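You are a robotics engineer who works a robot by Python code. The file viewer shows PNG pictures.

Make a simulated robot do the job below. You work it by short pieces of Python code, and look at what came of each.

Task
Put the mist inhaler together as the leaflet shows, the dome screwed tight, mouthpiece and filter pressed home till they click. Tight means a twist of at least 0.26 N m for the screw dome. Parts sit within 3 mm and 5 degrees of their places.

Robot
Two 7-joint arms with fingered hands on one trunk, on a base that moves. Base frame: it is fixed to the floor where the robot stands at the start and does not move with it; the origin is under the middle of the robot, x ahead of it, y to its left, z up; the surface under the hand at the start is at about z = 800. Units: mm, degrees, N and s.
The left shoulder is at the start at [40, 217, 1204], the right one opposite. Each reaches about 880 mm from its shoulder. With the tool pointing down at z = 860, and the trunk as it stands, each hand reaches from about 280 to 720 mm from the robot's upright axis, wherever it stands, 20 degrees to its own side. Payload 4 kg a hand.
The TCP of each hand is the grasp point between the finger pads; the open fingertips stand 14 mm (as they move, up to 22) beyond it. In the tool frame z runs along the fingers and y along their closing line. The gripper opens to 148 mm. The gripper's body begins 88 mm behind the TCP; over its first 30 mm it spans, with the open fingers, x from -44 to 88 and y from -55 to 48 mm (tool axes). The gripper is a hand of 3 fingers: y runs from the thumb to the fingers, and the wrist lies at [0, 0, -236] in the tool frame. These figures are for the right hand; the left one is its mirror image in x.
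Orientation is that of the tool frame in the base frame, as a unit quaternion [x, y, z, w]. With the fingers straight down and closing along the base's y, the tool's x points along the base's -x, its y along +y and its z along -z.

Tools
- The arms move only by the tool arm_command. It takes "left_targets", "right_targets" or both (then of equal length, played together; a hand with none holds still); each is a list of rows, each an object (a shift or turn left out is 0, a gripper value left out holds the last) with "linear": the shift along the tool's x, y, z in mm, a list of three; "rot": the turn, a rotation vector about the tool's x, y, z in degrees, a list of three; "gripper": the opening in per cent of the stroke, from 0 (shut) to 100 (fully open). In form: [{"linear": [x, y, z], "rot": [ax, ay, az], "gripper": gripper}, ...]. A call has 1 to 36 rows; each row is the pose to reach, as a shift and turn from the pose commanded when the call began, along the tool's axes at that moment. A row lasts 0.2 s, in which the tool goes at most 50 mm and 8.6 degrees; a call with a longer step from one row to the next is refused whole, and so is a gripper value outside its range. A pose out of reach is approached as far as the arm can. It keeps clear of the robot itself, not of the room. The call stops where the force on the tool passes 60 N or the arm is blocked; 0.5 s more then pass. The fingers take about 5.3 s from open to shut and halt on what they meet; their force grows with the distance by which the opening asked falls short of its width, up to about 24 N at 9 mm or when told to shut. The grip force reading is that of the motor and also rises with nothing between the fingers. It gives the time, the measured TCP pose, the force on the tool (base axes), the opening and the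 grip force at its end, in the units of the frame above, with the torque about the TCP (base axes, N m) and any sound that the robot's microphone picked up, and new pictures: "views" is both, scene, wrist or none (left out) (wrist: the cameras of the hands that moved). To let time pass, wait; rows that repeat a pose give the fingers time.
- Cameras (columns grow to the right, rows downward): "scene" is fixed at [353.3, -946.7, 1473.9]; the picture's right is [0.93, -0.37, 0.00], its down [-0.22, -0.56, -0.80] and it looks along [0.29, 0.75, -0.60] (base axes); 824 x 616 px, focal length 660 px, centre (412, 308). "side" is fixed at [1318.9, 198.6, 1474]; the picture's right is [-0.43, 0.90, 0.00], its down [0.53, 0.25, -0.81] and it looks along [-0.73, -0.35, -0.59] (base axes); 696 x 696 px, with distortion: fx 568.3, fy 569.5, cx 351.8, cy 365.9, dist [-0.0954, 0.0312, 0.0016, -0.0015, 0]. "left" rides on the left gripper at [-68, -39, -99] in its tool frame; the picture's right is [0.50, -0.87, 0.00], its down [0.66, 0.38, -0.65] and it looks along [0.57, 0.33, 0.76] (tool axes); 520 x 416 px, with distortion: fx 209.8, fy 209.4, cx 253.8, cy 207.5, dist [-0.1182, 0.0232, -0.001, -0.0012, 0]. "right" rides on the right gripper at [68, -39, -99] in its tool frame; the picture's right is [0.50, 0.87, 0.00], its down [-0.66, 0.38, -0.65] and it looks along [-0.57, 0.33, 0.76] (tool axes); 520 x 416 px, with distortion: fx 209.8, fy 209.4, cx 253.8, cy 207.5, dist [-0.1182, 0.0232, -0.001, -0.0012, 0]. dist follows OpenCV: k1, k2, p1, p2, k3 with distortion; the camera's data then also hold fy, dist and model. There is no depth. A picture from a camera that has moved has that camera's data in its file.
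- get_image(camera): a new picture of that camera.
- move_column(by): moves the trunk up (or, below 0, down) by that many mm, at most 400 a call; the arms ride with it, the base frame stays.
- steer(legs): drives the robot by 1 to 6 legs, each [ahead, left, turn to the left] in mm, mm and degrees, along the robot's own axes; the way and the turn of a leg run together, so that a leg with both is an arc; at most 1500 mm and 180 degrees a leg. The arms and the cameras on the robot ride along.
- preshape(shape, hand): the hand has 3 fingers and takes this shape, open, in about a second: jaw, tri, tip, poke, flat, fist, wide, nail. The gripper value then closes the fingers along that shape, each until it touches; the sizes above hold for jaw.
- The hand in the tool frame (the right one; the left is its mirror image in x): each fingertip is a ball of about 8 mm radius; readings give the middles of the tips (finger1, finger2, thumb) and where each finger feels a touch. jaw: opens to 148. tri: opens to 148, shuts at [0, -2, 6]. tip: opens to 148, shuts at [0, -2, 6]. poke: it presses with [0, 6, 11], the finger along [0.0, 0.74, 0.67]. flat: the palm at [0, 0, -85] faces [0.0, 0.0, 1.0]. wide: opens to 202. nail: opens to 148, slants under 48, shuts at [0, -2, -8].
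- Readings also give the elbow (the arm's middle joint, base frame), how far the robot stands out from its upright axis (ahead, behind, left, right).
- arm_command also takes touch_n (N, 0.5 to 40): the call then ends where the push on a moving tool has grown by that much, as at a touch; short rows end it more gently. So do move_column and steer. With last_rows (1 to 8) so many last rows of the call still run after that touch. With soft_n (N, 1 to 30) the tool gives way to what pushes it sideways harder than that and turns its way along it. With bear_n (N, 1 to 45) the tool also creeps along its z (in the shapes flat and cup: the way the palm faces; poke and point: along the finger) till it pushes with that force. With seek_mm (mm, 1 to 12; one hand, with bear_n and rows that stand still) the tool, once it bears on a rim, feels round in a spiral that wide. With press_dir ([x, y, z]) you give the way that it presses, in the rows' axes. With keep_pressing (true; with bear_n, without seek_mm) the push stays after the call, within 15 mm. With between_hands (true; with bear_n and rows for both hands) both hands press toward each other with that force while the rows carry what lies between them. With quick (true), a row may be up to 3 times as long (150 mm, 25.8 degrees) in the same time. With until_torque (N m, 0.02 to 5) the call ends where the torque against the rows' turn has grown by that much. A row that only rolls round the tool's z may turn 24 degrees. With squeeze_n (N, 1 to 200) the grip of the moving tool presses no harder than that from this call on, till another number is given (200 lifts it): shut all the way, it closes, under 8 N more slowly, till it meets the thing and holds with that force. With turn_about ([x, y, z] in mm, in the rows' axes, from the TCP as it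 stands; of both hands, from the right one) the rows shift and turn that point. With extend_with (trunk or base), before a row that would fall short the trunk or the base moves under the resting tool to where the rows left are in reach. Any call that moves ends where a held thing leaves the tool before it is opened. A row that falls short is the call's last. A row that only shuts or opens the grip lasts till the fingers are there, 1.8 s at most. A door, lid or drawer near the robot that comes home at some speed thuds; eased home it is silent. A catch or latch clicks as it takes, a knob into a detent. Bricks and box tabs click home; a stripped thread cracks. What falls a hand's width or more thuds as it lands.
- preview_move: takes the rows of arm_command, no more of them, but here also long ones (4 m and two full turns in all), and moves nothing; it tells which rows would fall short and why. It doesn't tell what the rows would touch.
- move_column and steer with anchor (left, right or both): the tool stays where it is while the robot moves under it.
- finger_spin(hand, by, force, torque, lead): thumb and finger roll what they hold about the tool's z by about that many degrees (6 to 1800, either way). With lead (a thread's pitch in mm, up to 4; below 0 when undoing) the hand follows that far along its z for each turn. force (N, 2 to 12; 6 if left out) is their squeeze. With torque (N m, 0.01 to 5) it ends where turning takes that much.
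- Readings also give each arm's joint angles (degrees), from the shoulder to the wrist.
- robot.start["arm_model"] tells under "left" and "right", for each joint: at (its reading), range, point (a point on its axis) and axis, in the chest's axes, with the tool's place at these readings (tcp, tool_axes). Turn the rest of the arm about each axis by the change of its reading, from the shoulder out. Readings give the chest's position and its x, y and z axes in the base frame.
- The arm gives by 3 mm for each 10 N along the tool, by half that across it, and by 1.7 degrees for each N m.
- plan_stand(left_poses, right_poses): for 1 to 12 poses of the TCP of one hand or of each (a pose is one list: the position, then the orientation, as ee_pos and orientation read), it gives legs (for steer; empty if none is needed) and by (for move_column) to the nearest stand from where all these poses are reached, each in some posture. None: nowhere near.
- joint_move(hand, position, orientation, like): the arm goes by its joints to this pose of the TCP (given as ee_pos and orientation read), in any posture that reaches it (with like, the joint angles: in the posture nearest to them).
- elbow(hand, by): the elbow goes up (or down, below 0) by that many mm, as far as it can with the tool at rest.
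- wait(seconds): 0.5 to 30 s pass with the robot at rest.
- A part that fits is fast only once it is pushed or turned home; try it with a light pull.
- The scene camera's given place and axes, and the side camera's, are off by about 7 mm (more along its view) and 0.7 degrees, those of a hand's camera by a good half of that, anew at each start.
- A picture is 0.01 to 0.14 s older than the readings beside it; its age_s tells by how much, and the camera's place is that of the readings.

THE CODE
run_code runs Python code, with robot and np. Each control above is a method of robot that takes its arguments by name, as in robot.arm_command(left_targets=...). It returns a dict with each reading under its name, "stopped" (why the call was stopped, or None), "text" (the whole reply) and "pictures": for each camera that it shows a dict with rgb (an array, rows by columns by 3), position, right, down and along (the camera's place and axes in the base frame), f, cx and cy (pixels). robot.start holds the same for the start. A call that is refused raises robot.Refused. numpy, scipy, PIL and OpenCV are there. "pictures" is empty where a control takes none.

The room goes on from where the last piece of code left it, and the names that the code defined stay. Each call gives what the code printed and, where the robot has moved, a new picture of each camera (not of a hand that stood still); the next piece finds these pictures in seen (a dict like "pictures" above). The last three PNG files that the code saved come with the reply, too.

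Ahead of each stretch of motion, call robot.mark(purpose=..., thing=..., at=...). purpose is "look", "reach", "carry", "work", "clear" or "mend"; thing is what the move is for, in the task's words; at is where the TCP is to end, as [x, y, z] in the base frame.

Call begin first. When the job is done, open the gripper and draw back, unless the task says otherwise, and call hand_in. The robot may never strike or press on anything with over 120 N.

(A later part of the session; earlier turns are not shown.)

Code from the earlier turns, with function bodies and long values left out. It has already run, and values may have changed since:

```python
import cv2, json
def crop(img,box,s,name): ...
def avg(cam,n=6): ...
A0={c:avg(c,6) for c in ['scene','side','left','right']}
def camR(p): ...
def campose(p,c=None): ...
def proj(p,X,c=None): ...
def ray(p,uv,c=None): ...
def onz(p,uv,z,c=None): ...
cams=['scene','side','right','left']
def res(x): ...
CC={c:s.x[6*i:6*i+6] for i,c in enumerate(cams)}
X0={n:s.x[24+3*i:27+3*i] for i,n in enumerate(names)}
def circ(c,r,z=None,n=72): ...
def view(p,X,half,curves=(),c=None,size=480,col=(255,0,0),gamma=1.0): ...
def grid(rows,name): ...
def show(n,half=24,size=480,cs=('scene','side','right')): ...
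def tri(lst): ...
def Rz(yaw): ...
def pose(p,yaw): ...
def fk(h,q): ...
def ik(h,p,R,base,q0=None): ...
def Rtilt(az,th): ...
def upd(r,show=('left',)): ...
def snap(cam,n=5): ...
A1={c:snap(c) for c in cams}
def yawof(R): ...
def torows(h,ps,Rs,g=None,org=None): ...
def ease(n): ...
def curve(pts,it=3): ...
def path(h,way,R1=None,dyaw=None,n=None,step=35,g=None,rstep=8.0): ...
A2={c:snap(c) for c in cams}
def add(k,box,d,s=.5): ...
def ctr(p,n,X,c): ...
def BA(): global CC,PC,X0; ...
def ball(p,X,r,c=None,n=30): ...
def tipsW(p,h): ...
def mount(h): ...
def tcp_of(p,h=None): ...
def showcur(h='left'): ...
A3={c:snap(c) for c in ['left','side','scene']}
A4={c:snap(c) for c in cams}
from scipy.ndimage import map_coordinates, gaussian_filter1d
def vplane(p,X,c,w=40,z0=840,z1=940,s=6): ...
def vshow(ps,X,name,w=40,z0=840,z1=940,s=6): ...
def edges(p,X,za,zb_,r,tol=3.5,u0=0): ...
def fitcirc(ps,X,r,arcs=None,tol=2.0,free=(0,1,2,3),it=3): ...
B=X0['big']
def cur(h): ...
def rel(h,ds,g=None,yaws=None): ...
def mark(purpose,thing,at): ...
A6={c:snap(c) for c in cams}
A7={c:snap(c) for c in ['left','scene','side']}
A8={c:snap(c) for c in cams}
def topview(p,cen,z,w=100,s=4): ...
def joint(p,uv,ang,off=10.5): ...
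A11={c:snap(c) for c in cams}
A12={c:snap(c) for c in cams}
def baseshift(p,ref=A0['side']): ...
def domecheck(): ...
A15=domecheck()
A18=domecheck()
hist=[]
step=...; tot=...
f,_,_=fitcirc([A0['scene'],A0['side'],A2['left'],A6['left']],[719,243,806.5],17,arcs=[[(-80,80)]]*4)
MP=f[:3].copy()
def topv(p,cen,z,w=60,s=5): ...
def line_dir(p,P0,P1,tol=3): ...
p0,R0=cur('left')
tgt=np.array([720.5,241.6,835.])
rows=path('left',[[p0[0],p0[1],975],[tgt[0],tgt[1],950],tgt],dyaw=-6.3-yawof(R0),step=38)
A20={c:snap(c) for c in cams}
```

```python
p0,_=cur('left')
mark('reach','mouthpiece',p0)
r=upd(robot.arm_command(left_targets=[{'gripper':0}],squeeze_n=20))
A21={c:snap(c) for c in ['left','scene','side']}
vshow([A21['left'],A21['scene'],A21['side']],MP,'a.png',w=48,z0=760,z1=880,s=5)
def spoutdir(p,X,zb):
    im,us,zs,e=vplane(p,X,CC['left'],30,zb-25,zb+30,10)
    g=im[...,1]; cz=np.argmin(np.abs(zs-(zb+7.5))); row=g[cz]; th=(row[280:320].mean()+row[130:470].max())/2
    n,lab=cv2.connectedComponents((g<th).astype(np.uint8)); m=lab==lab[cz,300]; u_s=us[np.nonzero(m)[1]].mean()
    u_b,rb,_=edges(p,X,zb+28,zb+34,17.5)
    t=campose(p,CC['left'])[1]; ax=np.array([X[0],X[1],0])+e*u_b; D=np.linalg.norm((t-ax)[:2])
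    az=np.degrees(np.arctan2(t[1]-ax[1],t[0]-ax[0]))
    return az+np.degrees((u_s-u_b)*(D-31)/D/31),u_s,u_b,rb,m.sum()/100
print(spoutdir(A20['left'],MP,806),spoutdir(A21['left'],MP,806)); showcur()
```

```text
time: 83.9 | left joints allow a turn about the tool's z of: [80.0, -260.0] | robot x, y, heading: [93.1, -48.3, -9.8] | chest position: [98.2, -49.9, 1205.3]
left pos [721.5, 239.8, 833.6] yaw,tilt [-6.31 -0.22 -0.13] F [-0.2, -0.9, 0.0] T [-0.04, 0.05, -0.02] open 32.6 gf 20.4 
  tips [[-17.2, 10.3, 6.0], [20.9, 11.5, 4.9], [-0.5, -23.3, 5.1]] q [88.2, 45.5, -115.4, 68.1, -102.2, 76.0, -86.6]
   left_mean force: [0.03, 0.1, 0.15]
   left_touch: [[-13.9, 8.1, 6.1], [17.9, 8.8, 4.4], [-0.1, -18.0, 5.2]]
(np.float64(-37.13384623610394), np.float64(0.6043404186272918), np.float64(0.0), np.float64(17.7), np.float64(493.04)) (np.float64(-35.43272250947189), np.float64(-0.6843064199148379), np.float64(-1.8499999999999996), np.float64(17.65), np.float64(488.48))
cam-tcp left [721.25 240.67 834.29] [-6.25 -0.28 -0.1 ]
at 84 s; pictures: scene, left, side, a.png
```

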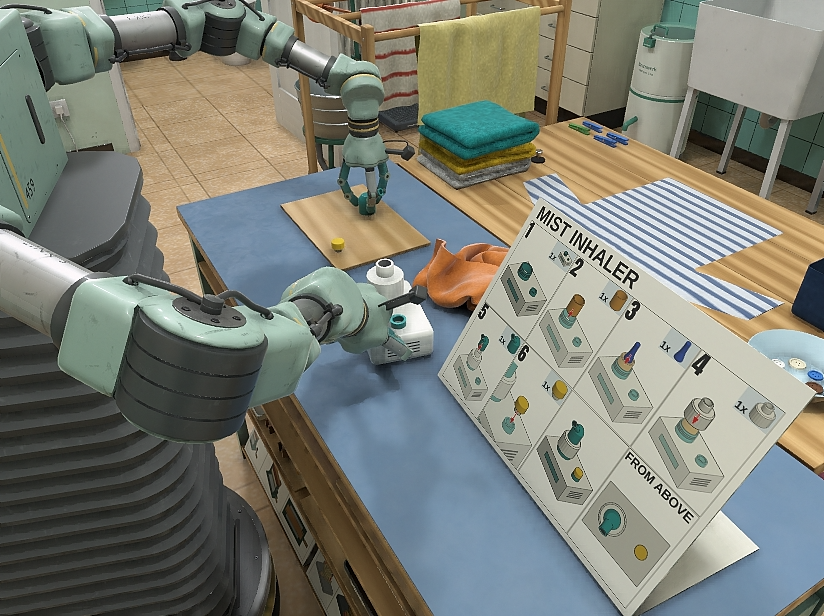

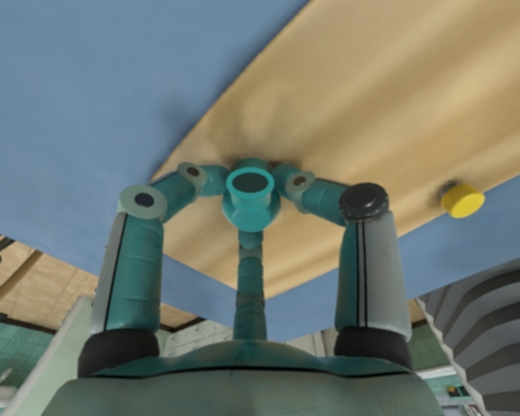

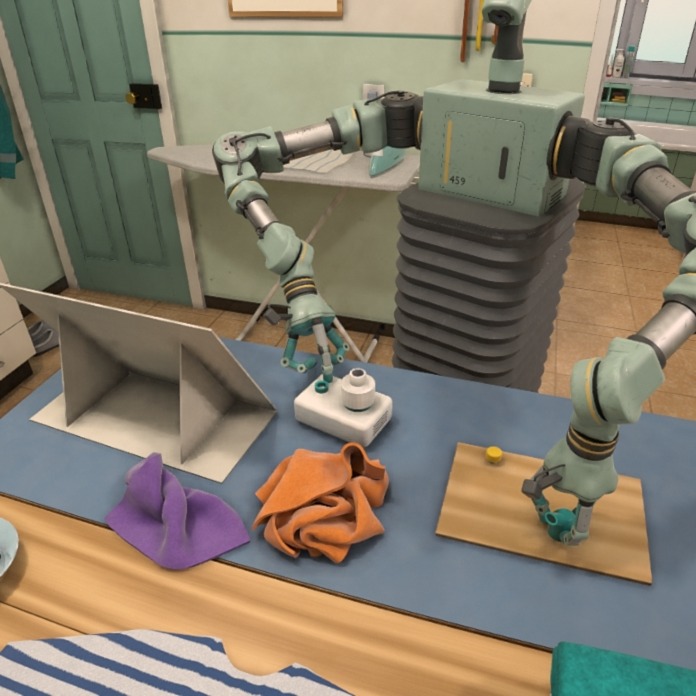

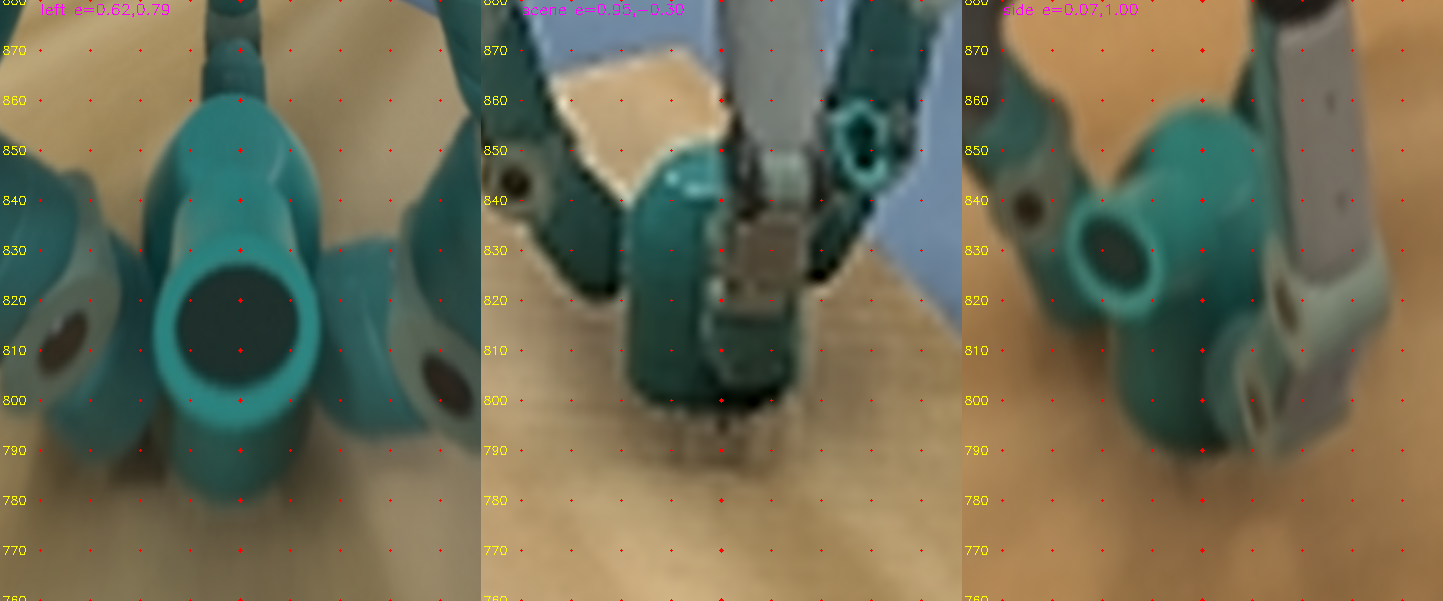

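```python
p0,R0=cur('left')
tgt=np.array([629.3,-127.2,952.])-Rz(203.5).apply([2,-.7,0])
rows=path('left',[[p0[0],p0[1],960],[tgt[0],tgt[1],990],tgt],dyaw=203.5-yawof(R0),rstep=8.4)
print(len(rows),robot.preview_move(left_targets=rows)['text'])
mark('carry','mouthpiece',tgt)
r=upd(robot.arm_command(left_targets=rows),('left','right'))
showcur()
A22={c:snap(c) for c in cams}
vshow([A22['left'],A22['right'],A22['side'],A22['scene']],B,'a.png',w=36,z0=860,z1=990,s=5)
for c in ('right','side','scene'): print(c,'neck',edges(A22[c],B,905,912,13.7,2),'mp',edges(A22[c],B,924,929,17.3))
print('left dome',edges(A22['left'],B,880,890,30),spoutdir(A22['left'],B,924))
```

```text
27 every row is in reach
left fingertips at the last pose, as now bent (base frame): [[615.0, -144.0, 948.0], [651.0, -130.0, 948.0], [618.0, -106.0, 948.0]]
time: 90.5 | left joints allow a turn about the tool's z of: [330.0, -30.0] | robot x, y, heading: [93.1, -48.3, -9.8] | chest position: [99.4, -51.5, 1206.4]
left pos [627.5, -127.0, 952.5] yaw,tilt [-156.57    0.14    0.09] F [0.2, -0.3, -0.1] T [-0.04, -0.02, -0.03] open 32.6 gf 19.8 
  tips [[-18.4, 11.1, 4.9], [20.5, 13.6, 4.9], [-0.5, -23.3, 5.1]] q [89.6, 12.1, -92.4, 80.3, -123.5, 105.9, 158.1]
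   left_touch: [[-14.1, 9.0, 5.6], [17.2, 9.9, 4.8], [-0.1, -18.1, 4.8]]
right pos [592.7, -206.8, 865.9] yaw,tilt [151.15 -28.72  40.8 ] F [-0.5, 0.0, 11.8] T [0.13, -0.04, -0.02] open 0.0 gf 0.0 
  tips [[16.1, 8.4, -33.4], [-16.0, 9.6, -31.9], [0.3, 0.4, 5.9]] q [80.3, 43.3, -112.4, 109.3, -140.0, 22.4, 26.9]
   right_still pressing with: 12
   right_touch: [-, -, [-0.7, 0.9, 15.0]]
cam-tcp left [ 626.39 -127.57  952.62] [-156.58    0.16    0.06]
right neck (np.float64(0.40000000000000036), np.float64(14.1), array([ 1.  , -0.09,  0.  ])) mp (np.float64(0.15000000000000036), np.float64(17.65), array([ 1.  , -0.09,  0.  ]))
side neck (np.float64(-0.14999999999999947), np.float64(13.95), array([-0.43,  0.9 ,  0.  ])) mp (np.float64(1.75), np.float64(15.75), array([-0.43,  0.9 ,  0.  ]))
scene neck (np.float64(-0.7000000000000002), np.float64(13.3), array([ 0.95, -0.32,  0.  ])) mp (np.float64(-1.0500000000000007), np.float64(17.25), array([ 0.95, -0.32,  0.  ]))
left dome (np.float64(2.25), np.float64(28.85), array([-0.13, -0.99,  0.  ])) (np.float64(174.16982811489538), np.float64(1.4822423189794574), np.float64(0.05000000000000071), np.float64(17.75), np.float64(500.91))
at 91 s; pictures: scene, left, side, a.png
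```

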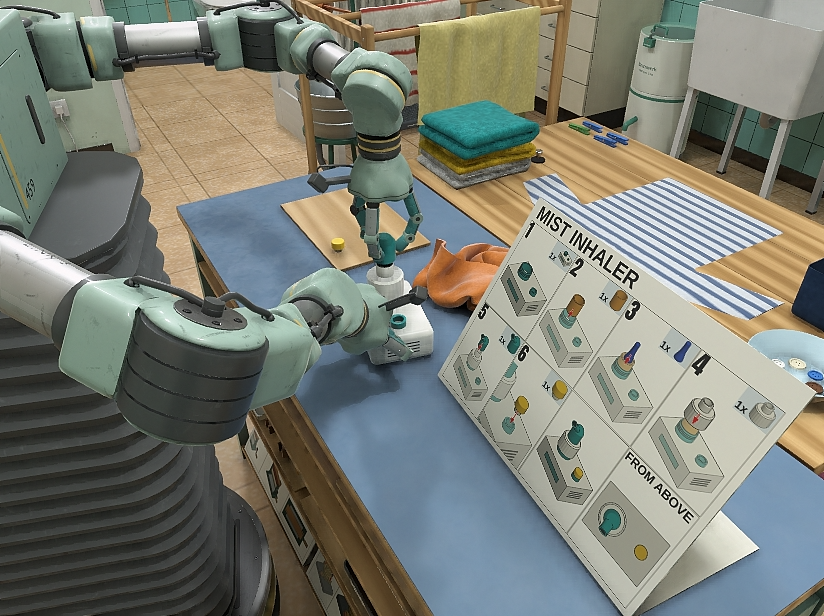

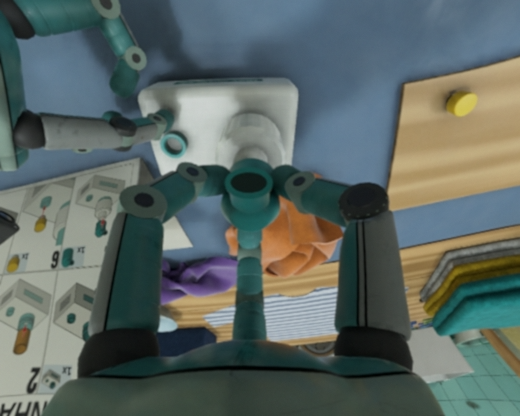

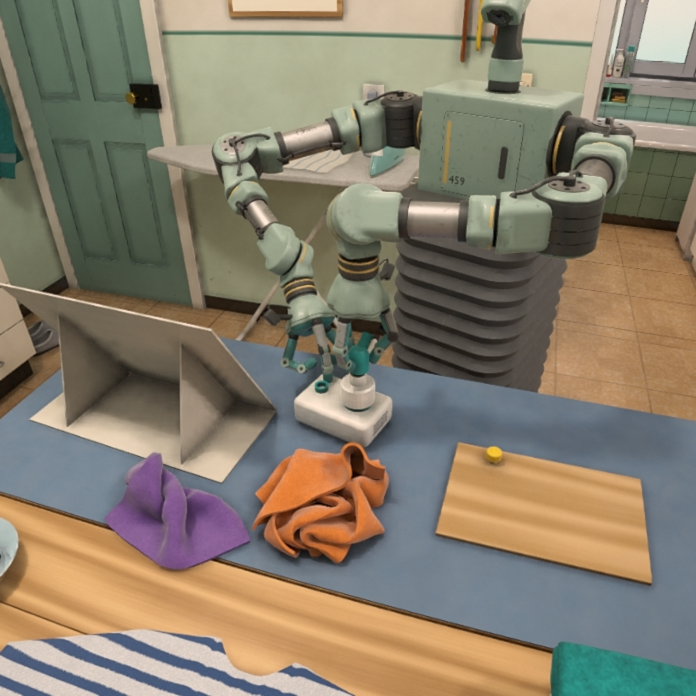

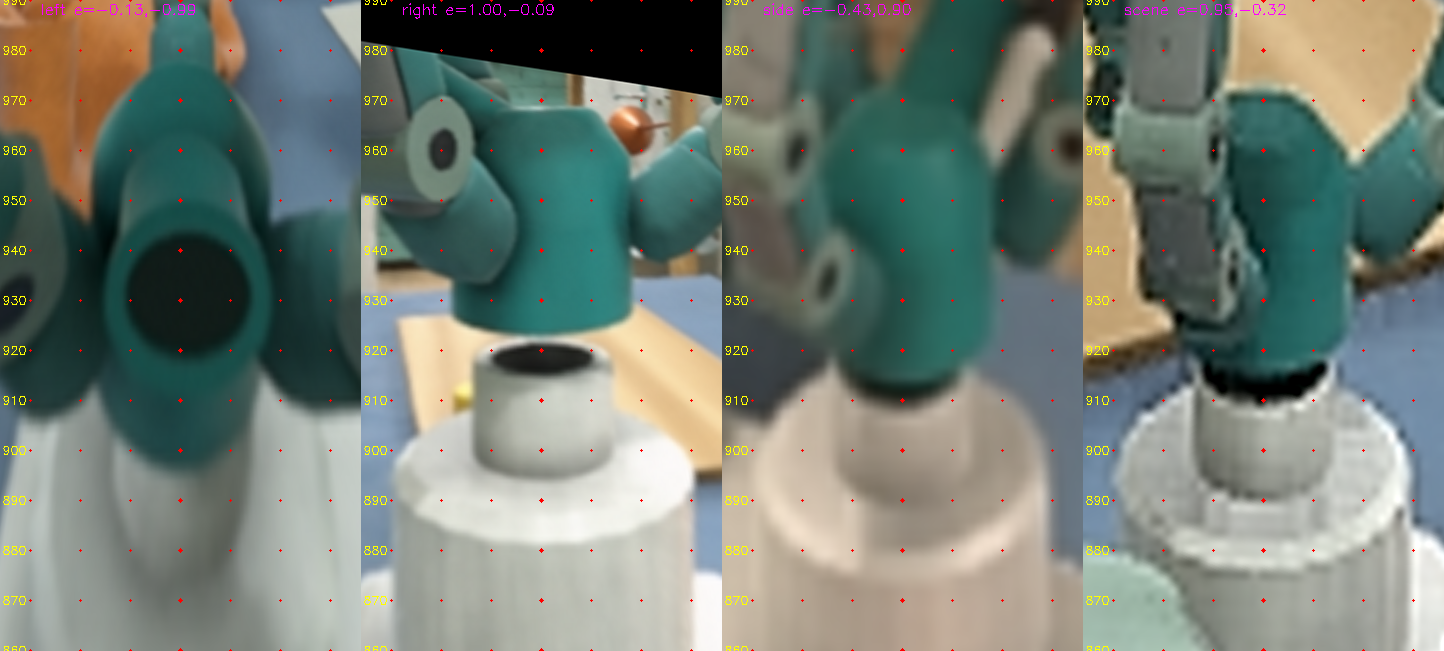

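```python
p0,_=cur('left')
zs=np.cumsum([3,3,1.5,1.5,2,3,3,3,2,1.5,1.5,1,1,1,1])
mark('carry','mouthpiece',p0+[.3,-.5,-27])
r=upd(robot.arm_command(left_targets=rel('left',[[.3,-.5,-z] for z in zs]),touch_n=4),('left','right'))
showcur()
def mpcheck():
    A={c:snap(c,4) for c in cams}
    vshow([A['left'],A['right'],A['side'],A['scene']],B,'a.png',w=36,z0=850,z1=980,s=5); return A
A23=mpcheck()
```

```text
time: 92.9 | left joints allow a turn about the tool's z of: [330.0, -30.0] | robot x, y, heading: [93.1, -48.3, -9.8] | chest position: [99.6, -51.7, 1206.3] | stopped in row 9 (left hand): the force on the tool changed by as much as was asked; the commanded pose now lies on the row's line, as far along as the tool got
left pos [627.1, -127.8, 935.7] yaw,tilt [-156.57    0.14    0.09] F [0.1, -0.9, -3.2] T [-0.02, 0.02, 0.02] open 33.0 gf 20.3 
  tips [[-18.2, 11.4, 5.7], [20.5, 13.6, 4.9], [0.2, -21.7, 4.3]] q [87.9, 11.9, -92.7, 79.9, -124.3, 104.5, 158.6]
   left_touch: [[-12.9, 9.5, 5.9], [16.9, 9.9, 5.5], [0.5, -16.6, 4.7]]
right pos [592.8, -206.8, 866.2] yaw,tilt [151.32 -28.84  40.97] F [-0.1, 0.4, 12.2] T [0.09, -0.08, 0.0] open 0.0 gf 0.0 
  tips [[16.1, 8.4, -33.4], [-16.0, 9.6, -31.9], [0.3, 0.4, 5.9]] q [80.4, 43.3, -112.4, 109.4, -140.0, 22.4, 26.9]
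   right_still pressing with: 12
   right_touch: [-, -, [-1.0, 1.4, 14.8]]
cam-tcp left [ 626.61 -128.01  935.9 ] [-156.58    0.18    0.04]
at 93 s; pictures: scene, left, side, a.png
```

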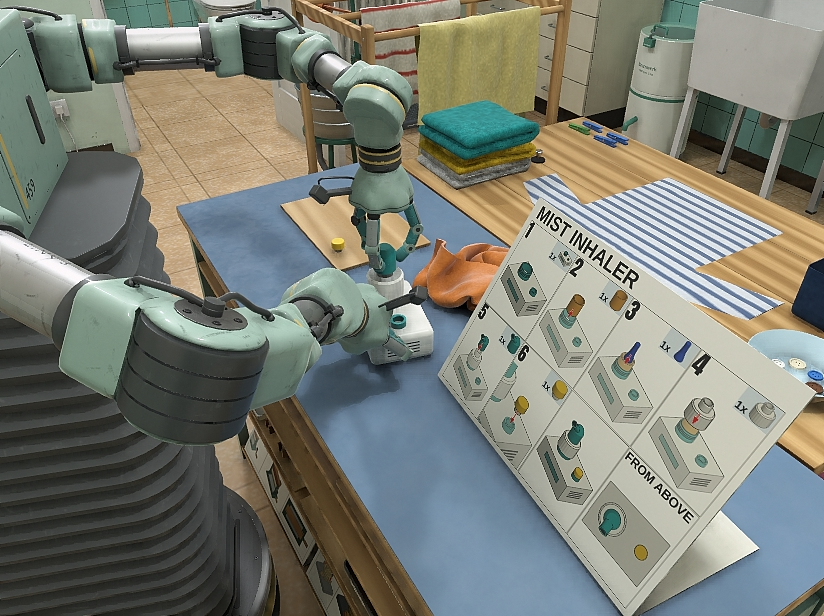

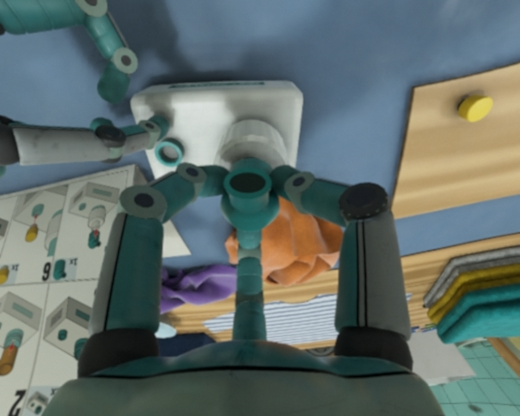

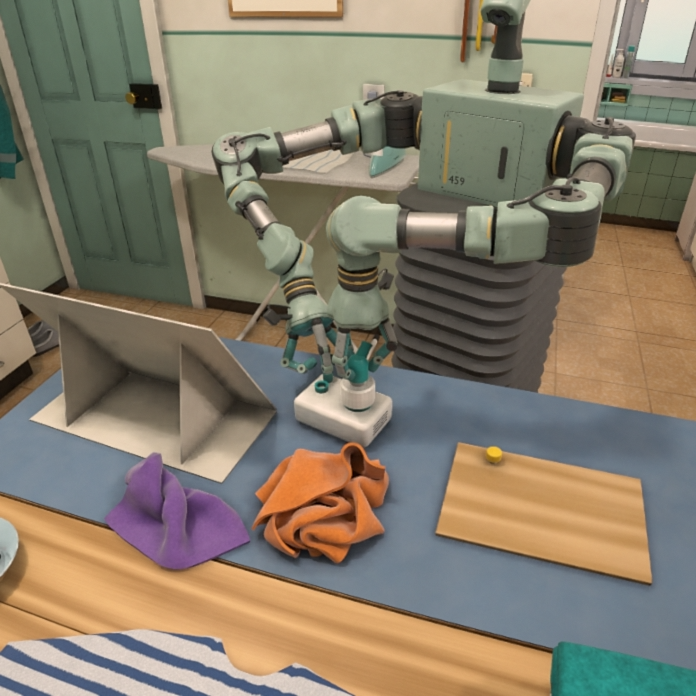

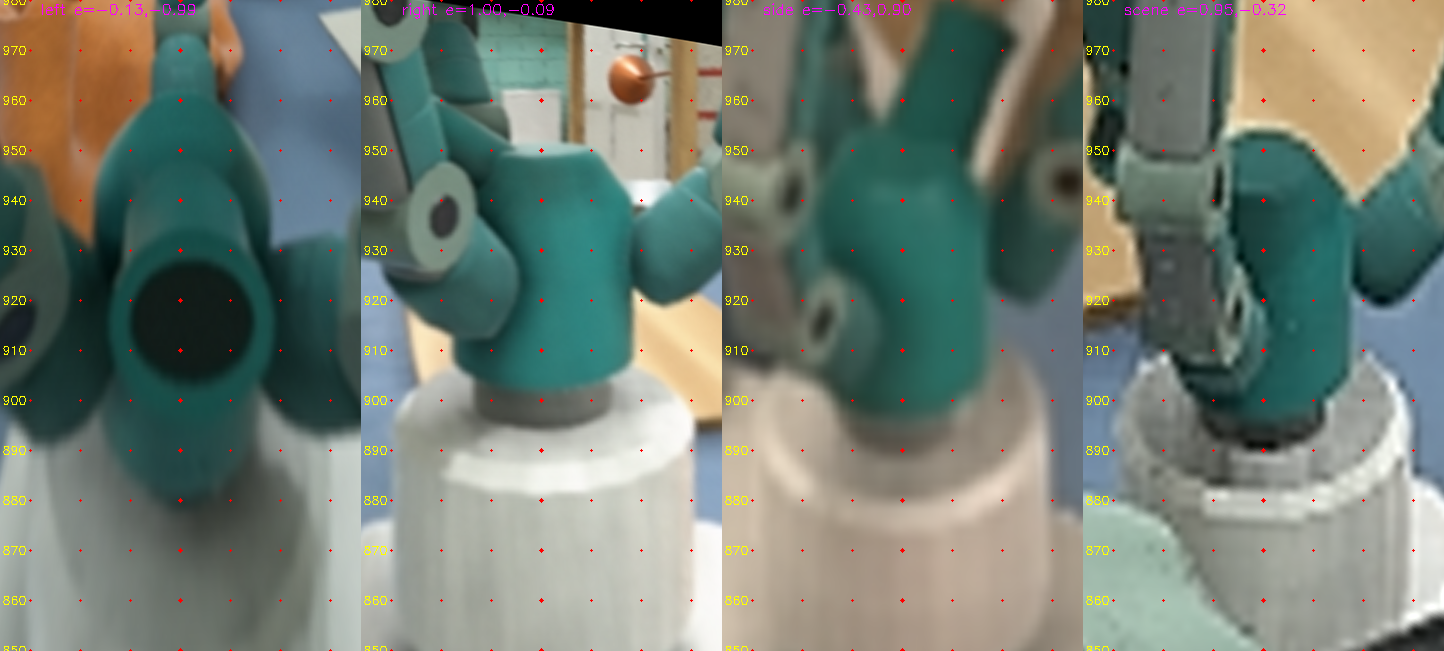

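```python
p0,_=cur('left')
mark('work','mouthpiece',p0+[0,0,-9])
r=upd(robot.arm_command(left_targets=[{'linear':[0,0,0]}]*7,bear_n=17),('left','right'))
showcur()
A24=mpcheck()
print(spoutdir(A24['left'],B,898),baseshift(A24['side']).ravel())
```

```text
time: 94.7 | left joints allow a turn about the tool's z of: [330.0, -30.0] | robot x, y, heading: [93.1, -48.3, -9.8] | chest position: [96.6, -50.4, 1205.7] | heard: snap
left pos [627.4, -126.7, 924.9] yaw,tilt [-156.46    0.09   -0.14] F [-1.9, 1.6, 11.6] T [-0.02, 0.02, 0.02] open 33.0 gf 20.5 
  tips [[-18.3, 10.1, 5.1], [20.5, 13.6, 4.9], [0.2, -21.7, 4.3]] q [86.7, 11.8, -92.9, 79.3, -124.9, 103.5, 158.8]
   left_mean force: [-1.89, 1.11, 8.33]
   left_touch: [[-14.4, 8.8, 5.8], [17.7, 10.6, 4.7], [-0.6, -18.2, 5.3]]
right pos [592.7, -206.8, 866.2] yaw,tilt [151.2  -28.87  40.93] F [1.6, -0.9, 10.7] T [0.08, -0.05, -0.01] open 0.0 gf 0.0 
  tips [[16.1, 8.4, -33.4], [-16.0, 9.6, -31.9], [0.3, 0.4, 5.9]] q [80.3, 43.2, -112.5, 109.1, -139.9, 22.4, 26.9]
   right_mean force: [1.13, -0.08, 11.34]
   right_still pressing with: 12
   right_touch: [-, -, [-1.4, 0.7, 14.8]]
cam-tcp left [ 626.66 -127.27  925.73] [-156.5     0.1    -0.12]
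(np.float64(174.01098033863238), np.float64(1.3722786016071575), np.float64(-0.15000000000000036), np.float64(17.65), np.float64(482.84)) [0.06 0.01 0.03 0.01]
at 95 s; pictures: scene, left, side, a.png
```

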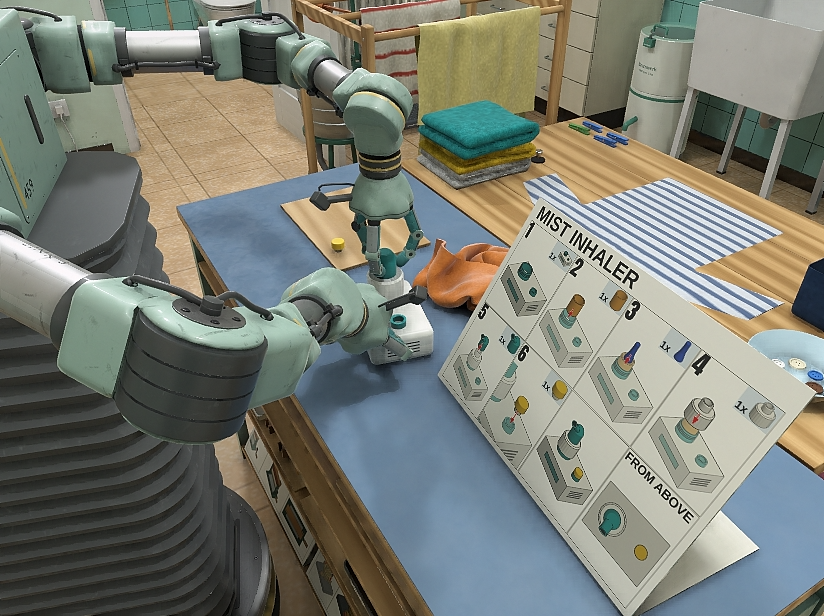

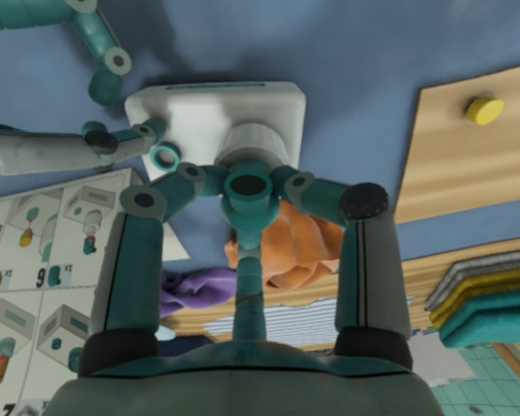

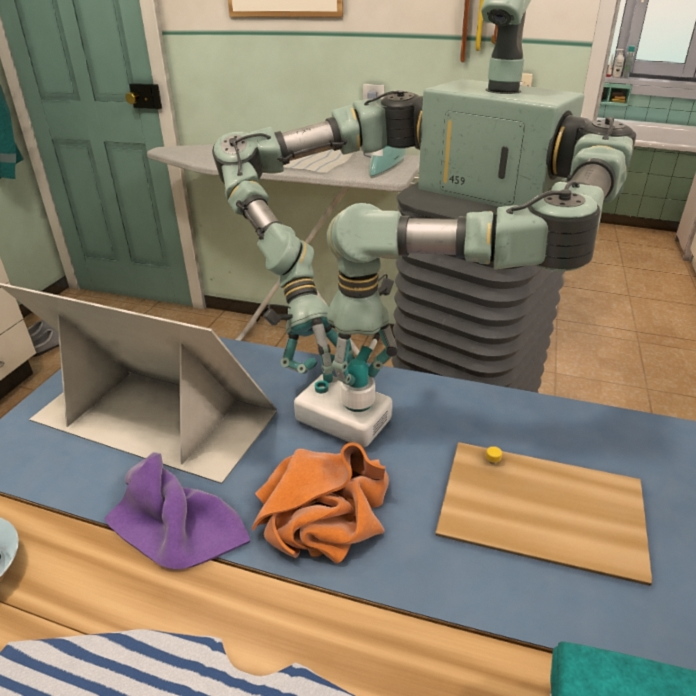

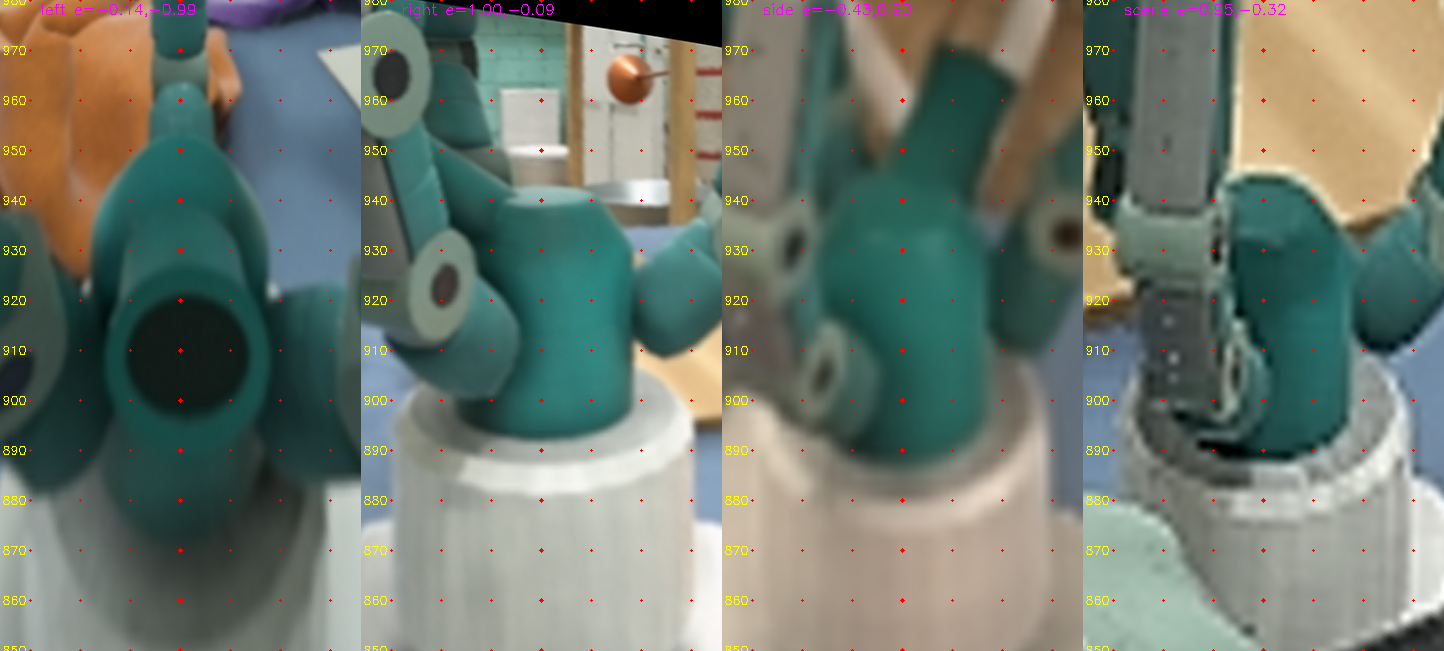

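```python
p0,_=cur('left')
mark('work','mouthpiece',p0+[0,0,2])
r=upd(robot.arm_command(left_targets=rel('left',[[-.2,.2,z] for z in(2,3.8,5)])),('left',))
A25=mpcheck()
print(spoutdir(A25['left'],B,898),baseshift(A25['side']).ravel())
```

```text
time: 95.4 | left joints allow a turn about the tool's z of: [330.0, -30.0] | robot x, y, heading: [93.1, -48.4, -9.8] | chest position: [97.1, -50.7, 1205.6]
left pos [627.3, -126.6, 925.4] yaw,tilt [-156.57    0.11   -0.02] F [-1.4, 0.5, 3.9] T [-0.03, 0.03, -0.03] open 33.0 gf 20.2 
  tips [[-18.1, 10.7, 5.5], [20.5, 13.6, 4.9], [0.2, -21.7, 4.3]] q [86.8, 11.9, -92.9, 79.4, -124.8, 103.6, 158.7]
   left_touch: [[-13.5, 8.9, 6.4], [16.9, 9.6, 5.1], [0.1, -17.4, 4.9]]
(np.float64(173.97792510628415), np.float64(2.100337830920743), np.float64(0.5), np.float64(17.6), np.float64(488.41)) [0.06 0.   0.04 0.02]
at 95 s; pictures: scene, side, a.png
```

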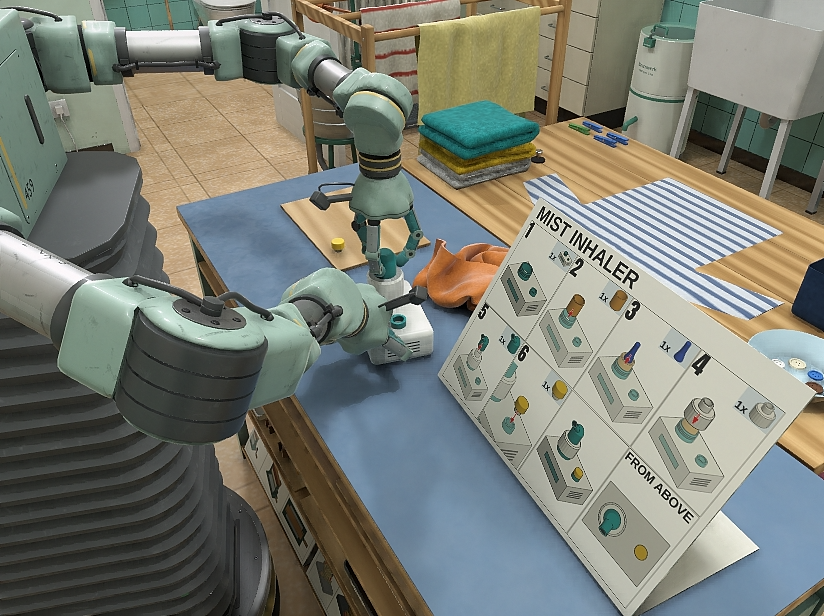

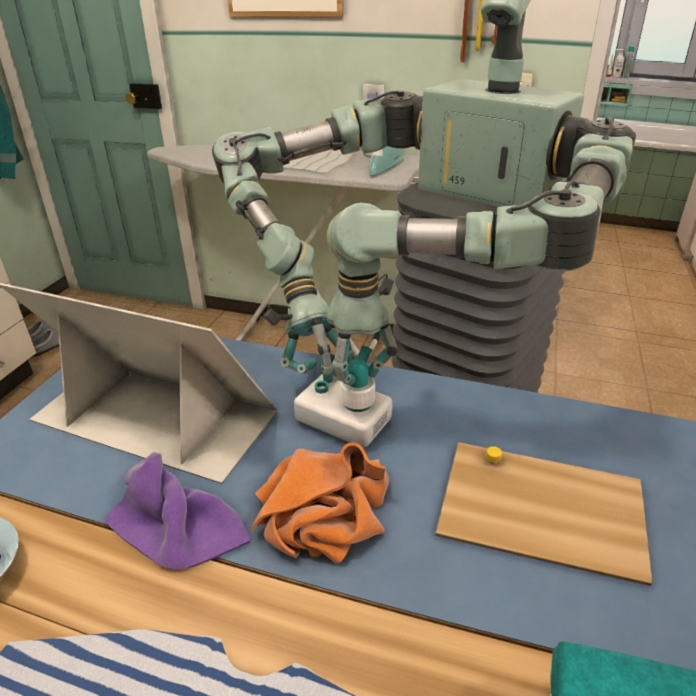

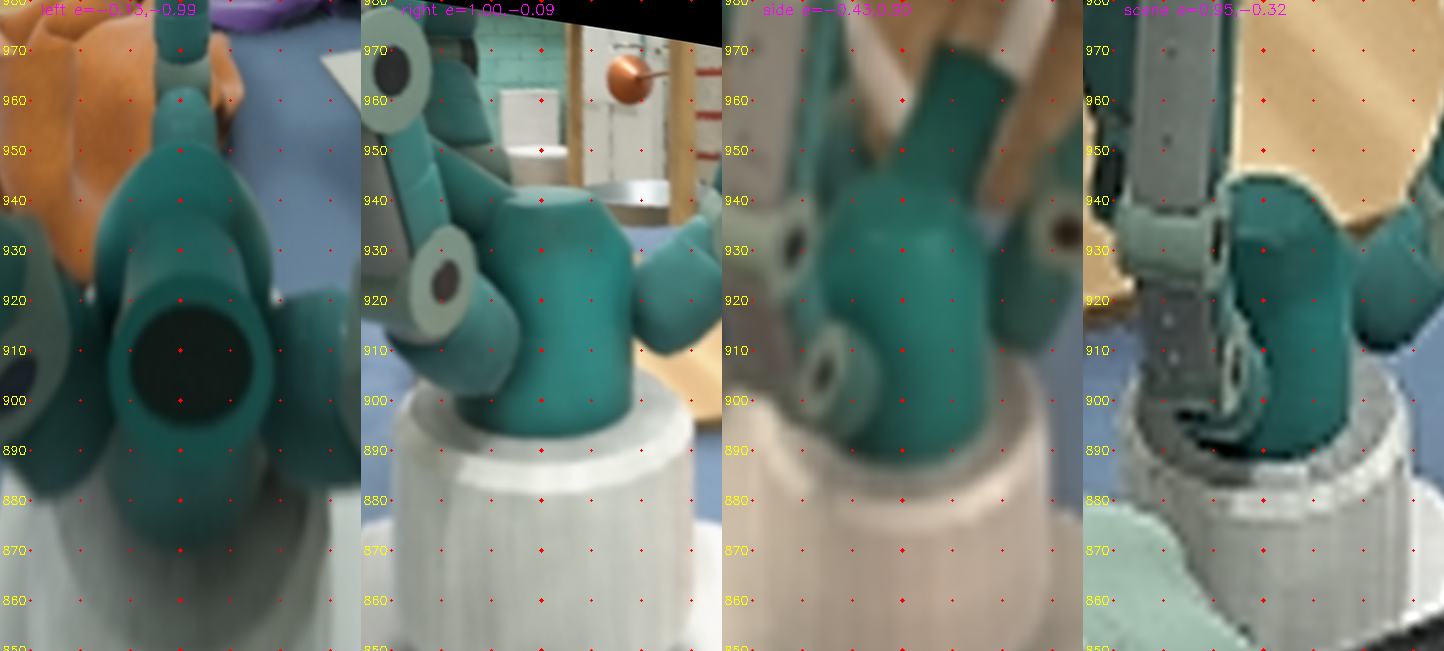

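```python
r=upd(robot.arm_command(left_targets=rel('left',[[-.2,.1,z] for z in(2,3.6,4.8)])),('left',))
A25=mpcheck()
print(spoutdir(A25['left'],B,898),baseshift(A25['side']).ravel())
f,_,_=fitcirc([A7['left'],A8['left'],A21['left'],A22['left'],A0['side']],X0['fil'],12.7,arcs=[[(110,250)]]*5); print('filter',f)
for nm,p in [('A8',A8['left']),('A15',A15['left']),('A18',A18['left']),('A22',A22['left']),('r',A11['right'])]:
    print(nm,fitcirc([p],[620.8,-201.9,863.8],8.8,free=(0,1,3)))
vshow([A7['left'],A21['left'],A11['right']],X0['fil'],'b.png',w=24,z0=790,z1=850,s=10)
```

```text
time: 96.4 | left joints allow a turn about the tool's z of: [330.0, -30.0] | robot x, y, heading: [93.1, -48.3, -9.8] | chest position: [98.7, -52.8, 1206.6]
left pos [626.8, -128.0, 926.9] yaw,tilt [-156.57    0.22   -0.05] F [-0.8, -1.4, -5.3] T [-0.09, 0.04, -0.04] open 32.7 gf 19.8 
  tips [[-18.1, 10.7, 5.5], [20.5, 13.6, 4.9], [0.2, -21.7, 4.3]] q [86.9, 12.0, -92.9, 79.8, -124.7, 103.7, 158.8]
   left_touch: [[-14.0, 8.5, 5.8], [17.1, 9.9, 4.4], [0.4, -17.1, 5.1]]
(np.float64(173.89014054955348), np.float64(2.269355846102598), np.float64(0.5), np.float64(17.6), np.float64(480.32)) [0.07 0.01 0.05 0.02]
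filter [617.54 114.   828.78  12.09]
A8 (array([ 621.8 , -200.43,  863.8 ,    9.1 ]), 0.1, 43)
A15 (array([ 622.56, -201.43,  863.8 ,    9.34]), 0.11, 60)
A18 (array([ 620.66, -202.11,  863.8 ,    8.5 ]), 0.34, 60)
A22 (array([ 621.93, -202.08,  863.8 ,    9.22]), 0.08, 43)
r (array([ 620.06, -203.04,  863.8 ,    9.19]), 0.09, 60)
at 96 s; pictures: scene, side, a.png, b.png
```

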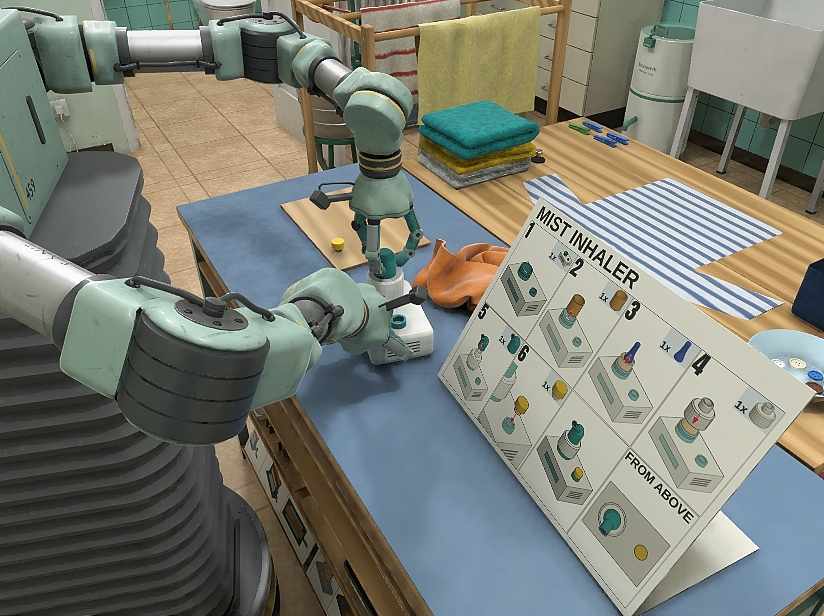

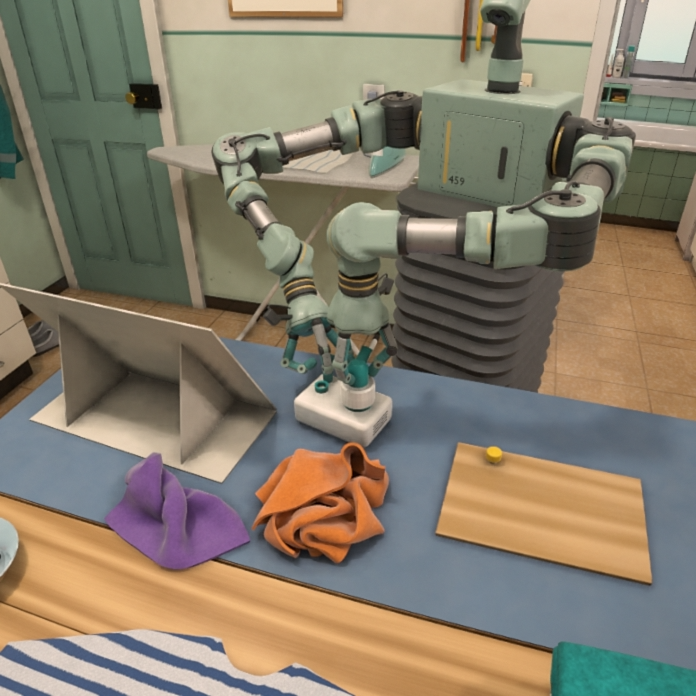

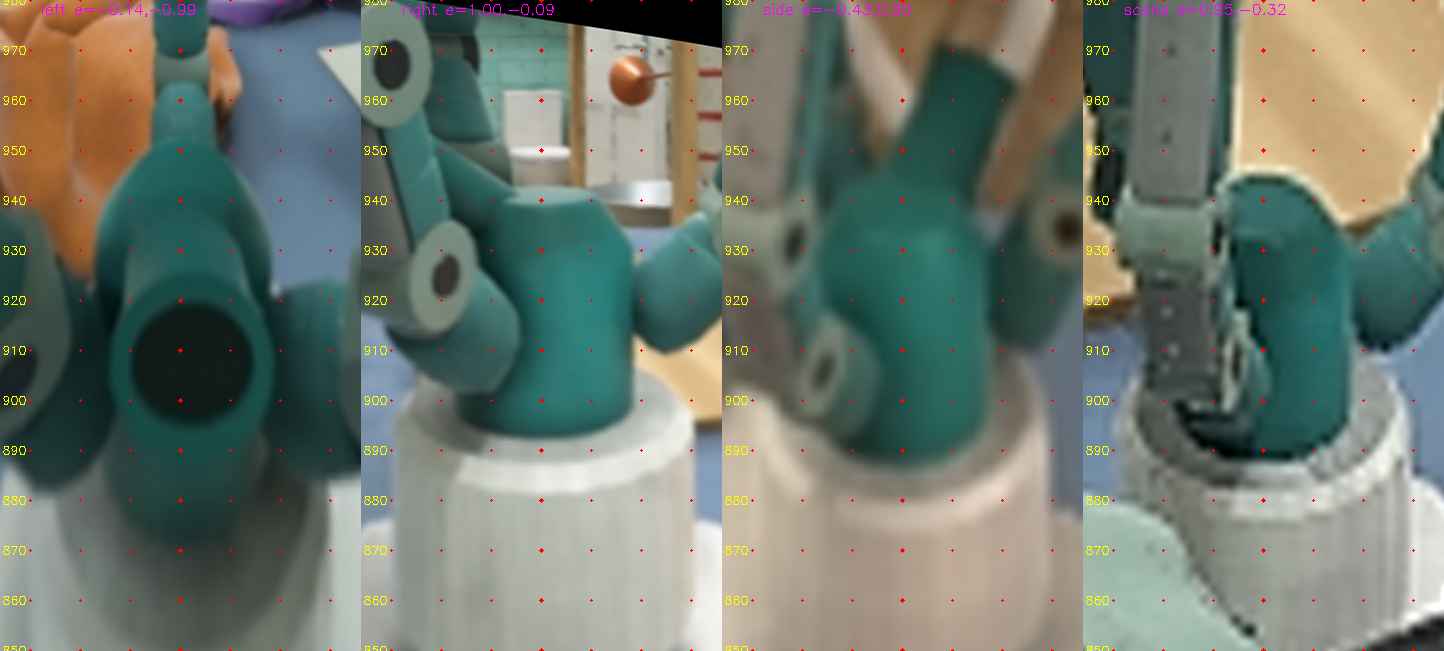

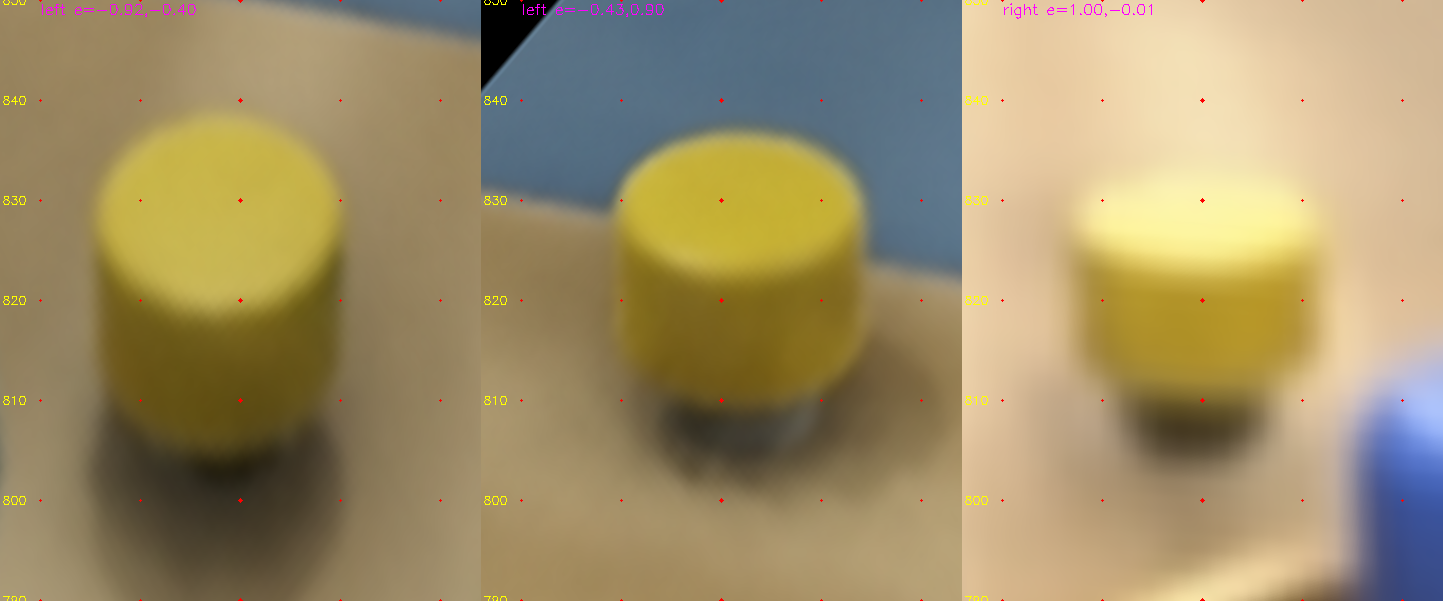

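```python
p0,_=cur('left')
mark('clear','mouthpiece',p0)
r=upd(robot.arm_command(left_targets=rel('left',[[0,0,-2.5],[0,0,-2.5]],g=[None,58])))
p0,R0=cur('left'); pr,Rr=cur('right')
tgt=np.array([618.3,114.3,830.])
lr=path('left',[[p0[0],p0[1],1010],[tgt[0],tgt[1],960],tgt],dyaw=-108,step=34)
for i,w in enumerate(lr):
    if i>=5: w['gripper']=46/1.48
hv=np.array([np.cos(np.radians(50)),np.sin(np.radians(50)),0])
rr=path('right',[pr+[0,0,35],pr-90*hv+[0,0,50]],R1=Rr,n=len(lr))
print(len(lr),robot.preview_move(left_targets=lr,right_targets=rr)['text'])
mark('reach','filter',tgt)
r=upd(robot.arm_command(left_targets=lr,right_targets=rr),('left','right'))
showcur()
A26={c:snap(c) for c in cams}
F=X0['fil']
vshow([A26['left'],A26['scene'],A26['side']],F,'a.png',w=40,z0=780,z1=870,s=6)
vshow([A26['right'],A26['side'],A26['scene']],B,'b.png',w=48,z0=830,z1=980,s=5)
print(baseshift(A26['side']).ravel(),fitcirc([A26['left']],F,12.2,arcs=[[(100,260)]],free=(0,1)))
```

```text
time: 97.9 | left joints allow a turn about the tool's z of: [330.0, -30.0] | robot x, y, heading: [93.1, -48.3, -9.8] | chest position: [98.3, -52.5, 1206.7]
left pos [626.5, -127.6, 925.5] yaw,tilt [-156.57    0.36    0.04] F [-0.3, -0.6, 0.5] T [0.0, 0.01, 0.0] open 57.8 gf 0.1 
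  tips [[-32.1, 18.3, 6.7], [32.1, 18.7, 6.4], [-0.7, -37.2, 6.4]] q [86.8, 11.9, -93.0, 79.7, -124.9, 103.6, 158.9]
15 every row is in reach
left fingertips at the last pose, as now bent (base frame): [[598.0, 144.0, 824.0], [604.0, 80.0, 824.0], [656.0, 117.0, 824.0]]
right fingertips at the last pose, as now bent (base frame): [[527.0, -309.0, 926.0], [503.0, -288.0, 925.0], [537.0, -272.0, 906.0]]
time: 101.9 | left joints allow a turn about the tool's z of: [230.0, -150.0] | right joints allow a turn about the tool's z of: [240.0, -230.0] | robot x, y, heading: [93.1, -48.3, -9.8] | chest position: [98.8, -50.8, 1205.6]
left pos [619.7, 114.1, 828.5] yaw,tilt [95.11 -0.25 -0.23] F [-0.2, 0.2, -0.6] T [0.02, 0.0, 0.02] open 46.7 gf 0.0 
  tips [[-26.9, 15.8, 6.2], [26.8, 14.6, 5.6], [-0.2, -30.5, 5.6]] q [85.5, 44.7, -109.4, 99.7, -120.6, 80.3, 49.5]
right pos [534.0, -276.3, 910.8] yaw,tilt [150.58 -28.5   40.21] F [-0.6, -0.4, 1.0] T [-0.02, -0.01, 0.0] open 0.0 gf 0.1 
  tips [[16.1, 8.4, -33.4], [-16.0, 9.6, -31.9], [0.3, 0.4, 5.9]] q [93.2, 57.6, -123.0, 121.3, -128.9, 19.2, 17.6]
cam-tcp left [619.15 114.29 829.15] [95.16 -0.25 -0.33]
[ 0.03  0.05 -0.39  0.01] (array([617.16, 111.35, 828.63,  12.2 ]), 0.09, 33)
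at 102 s; pictures: scene, right, left, side, a.png, b.png
```

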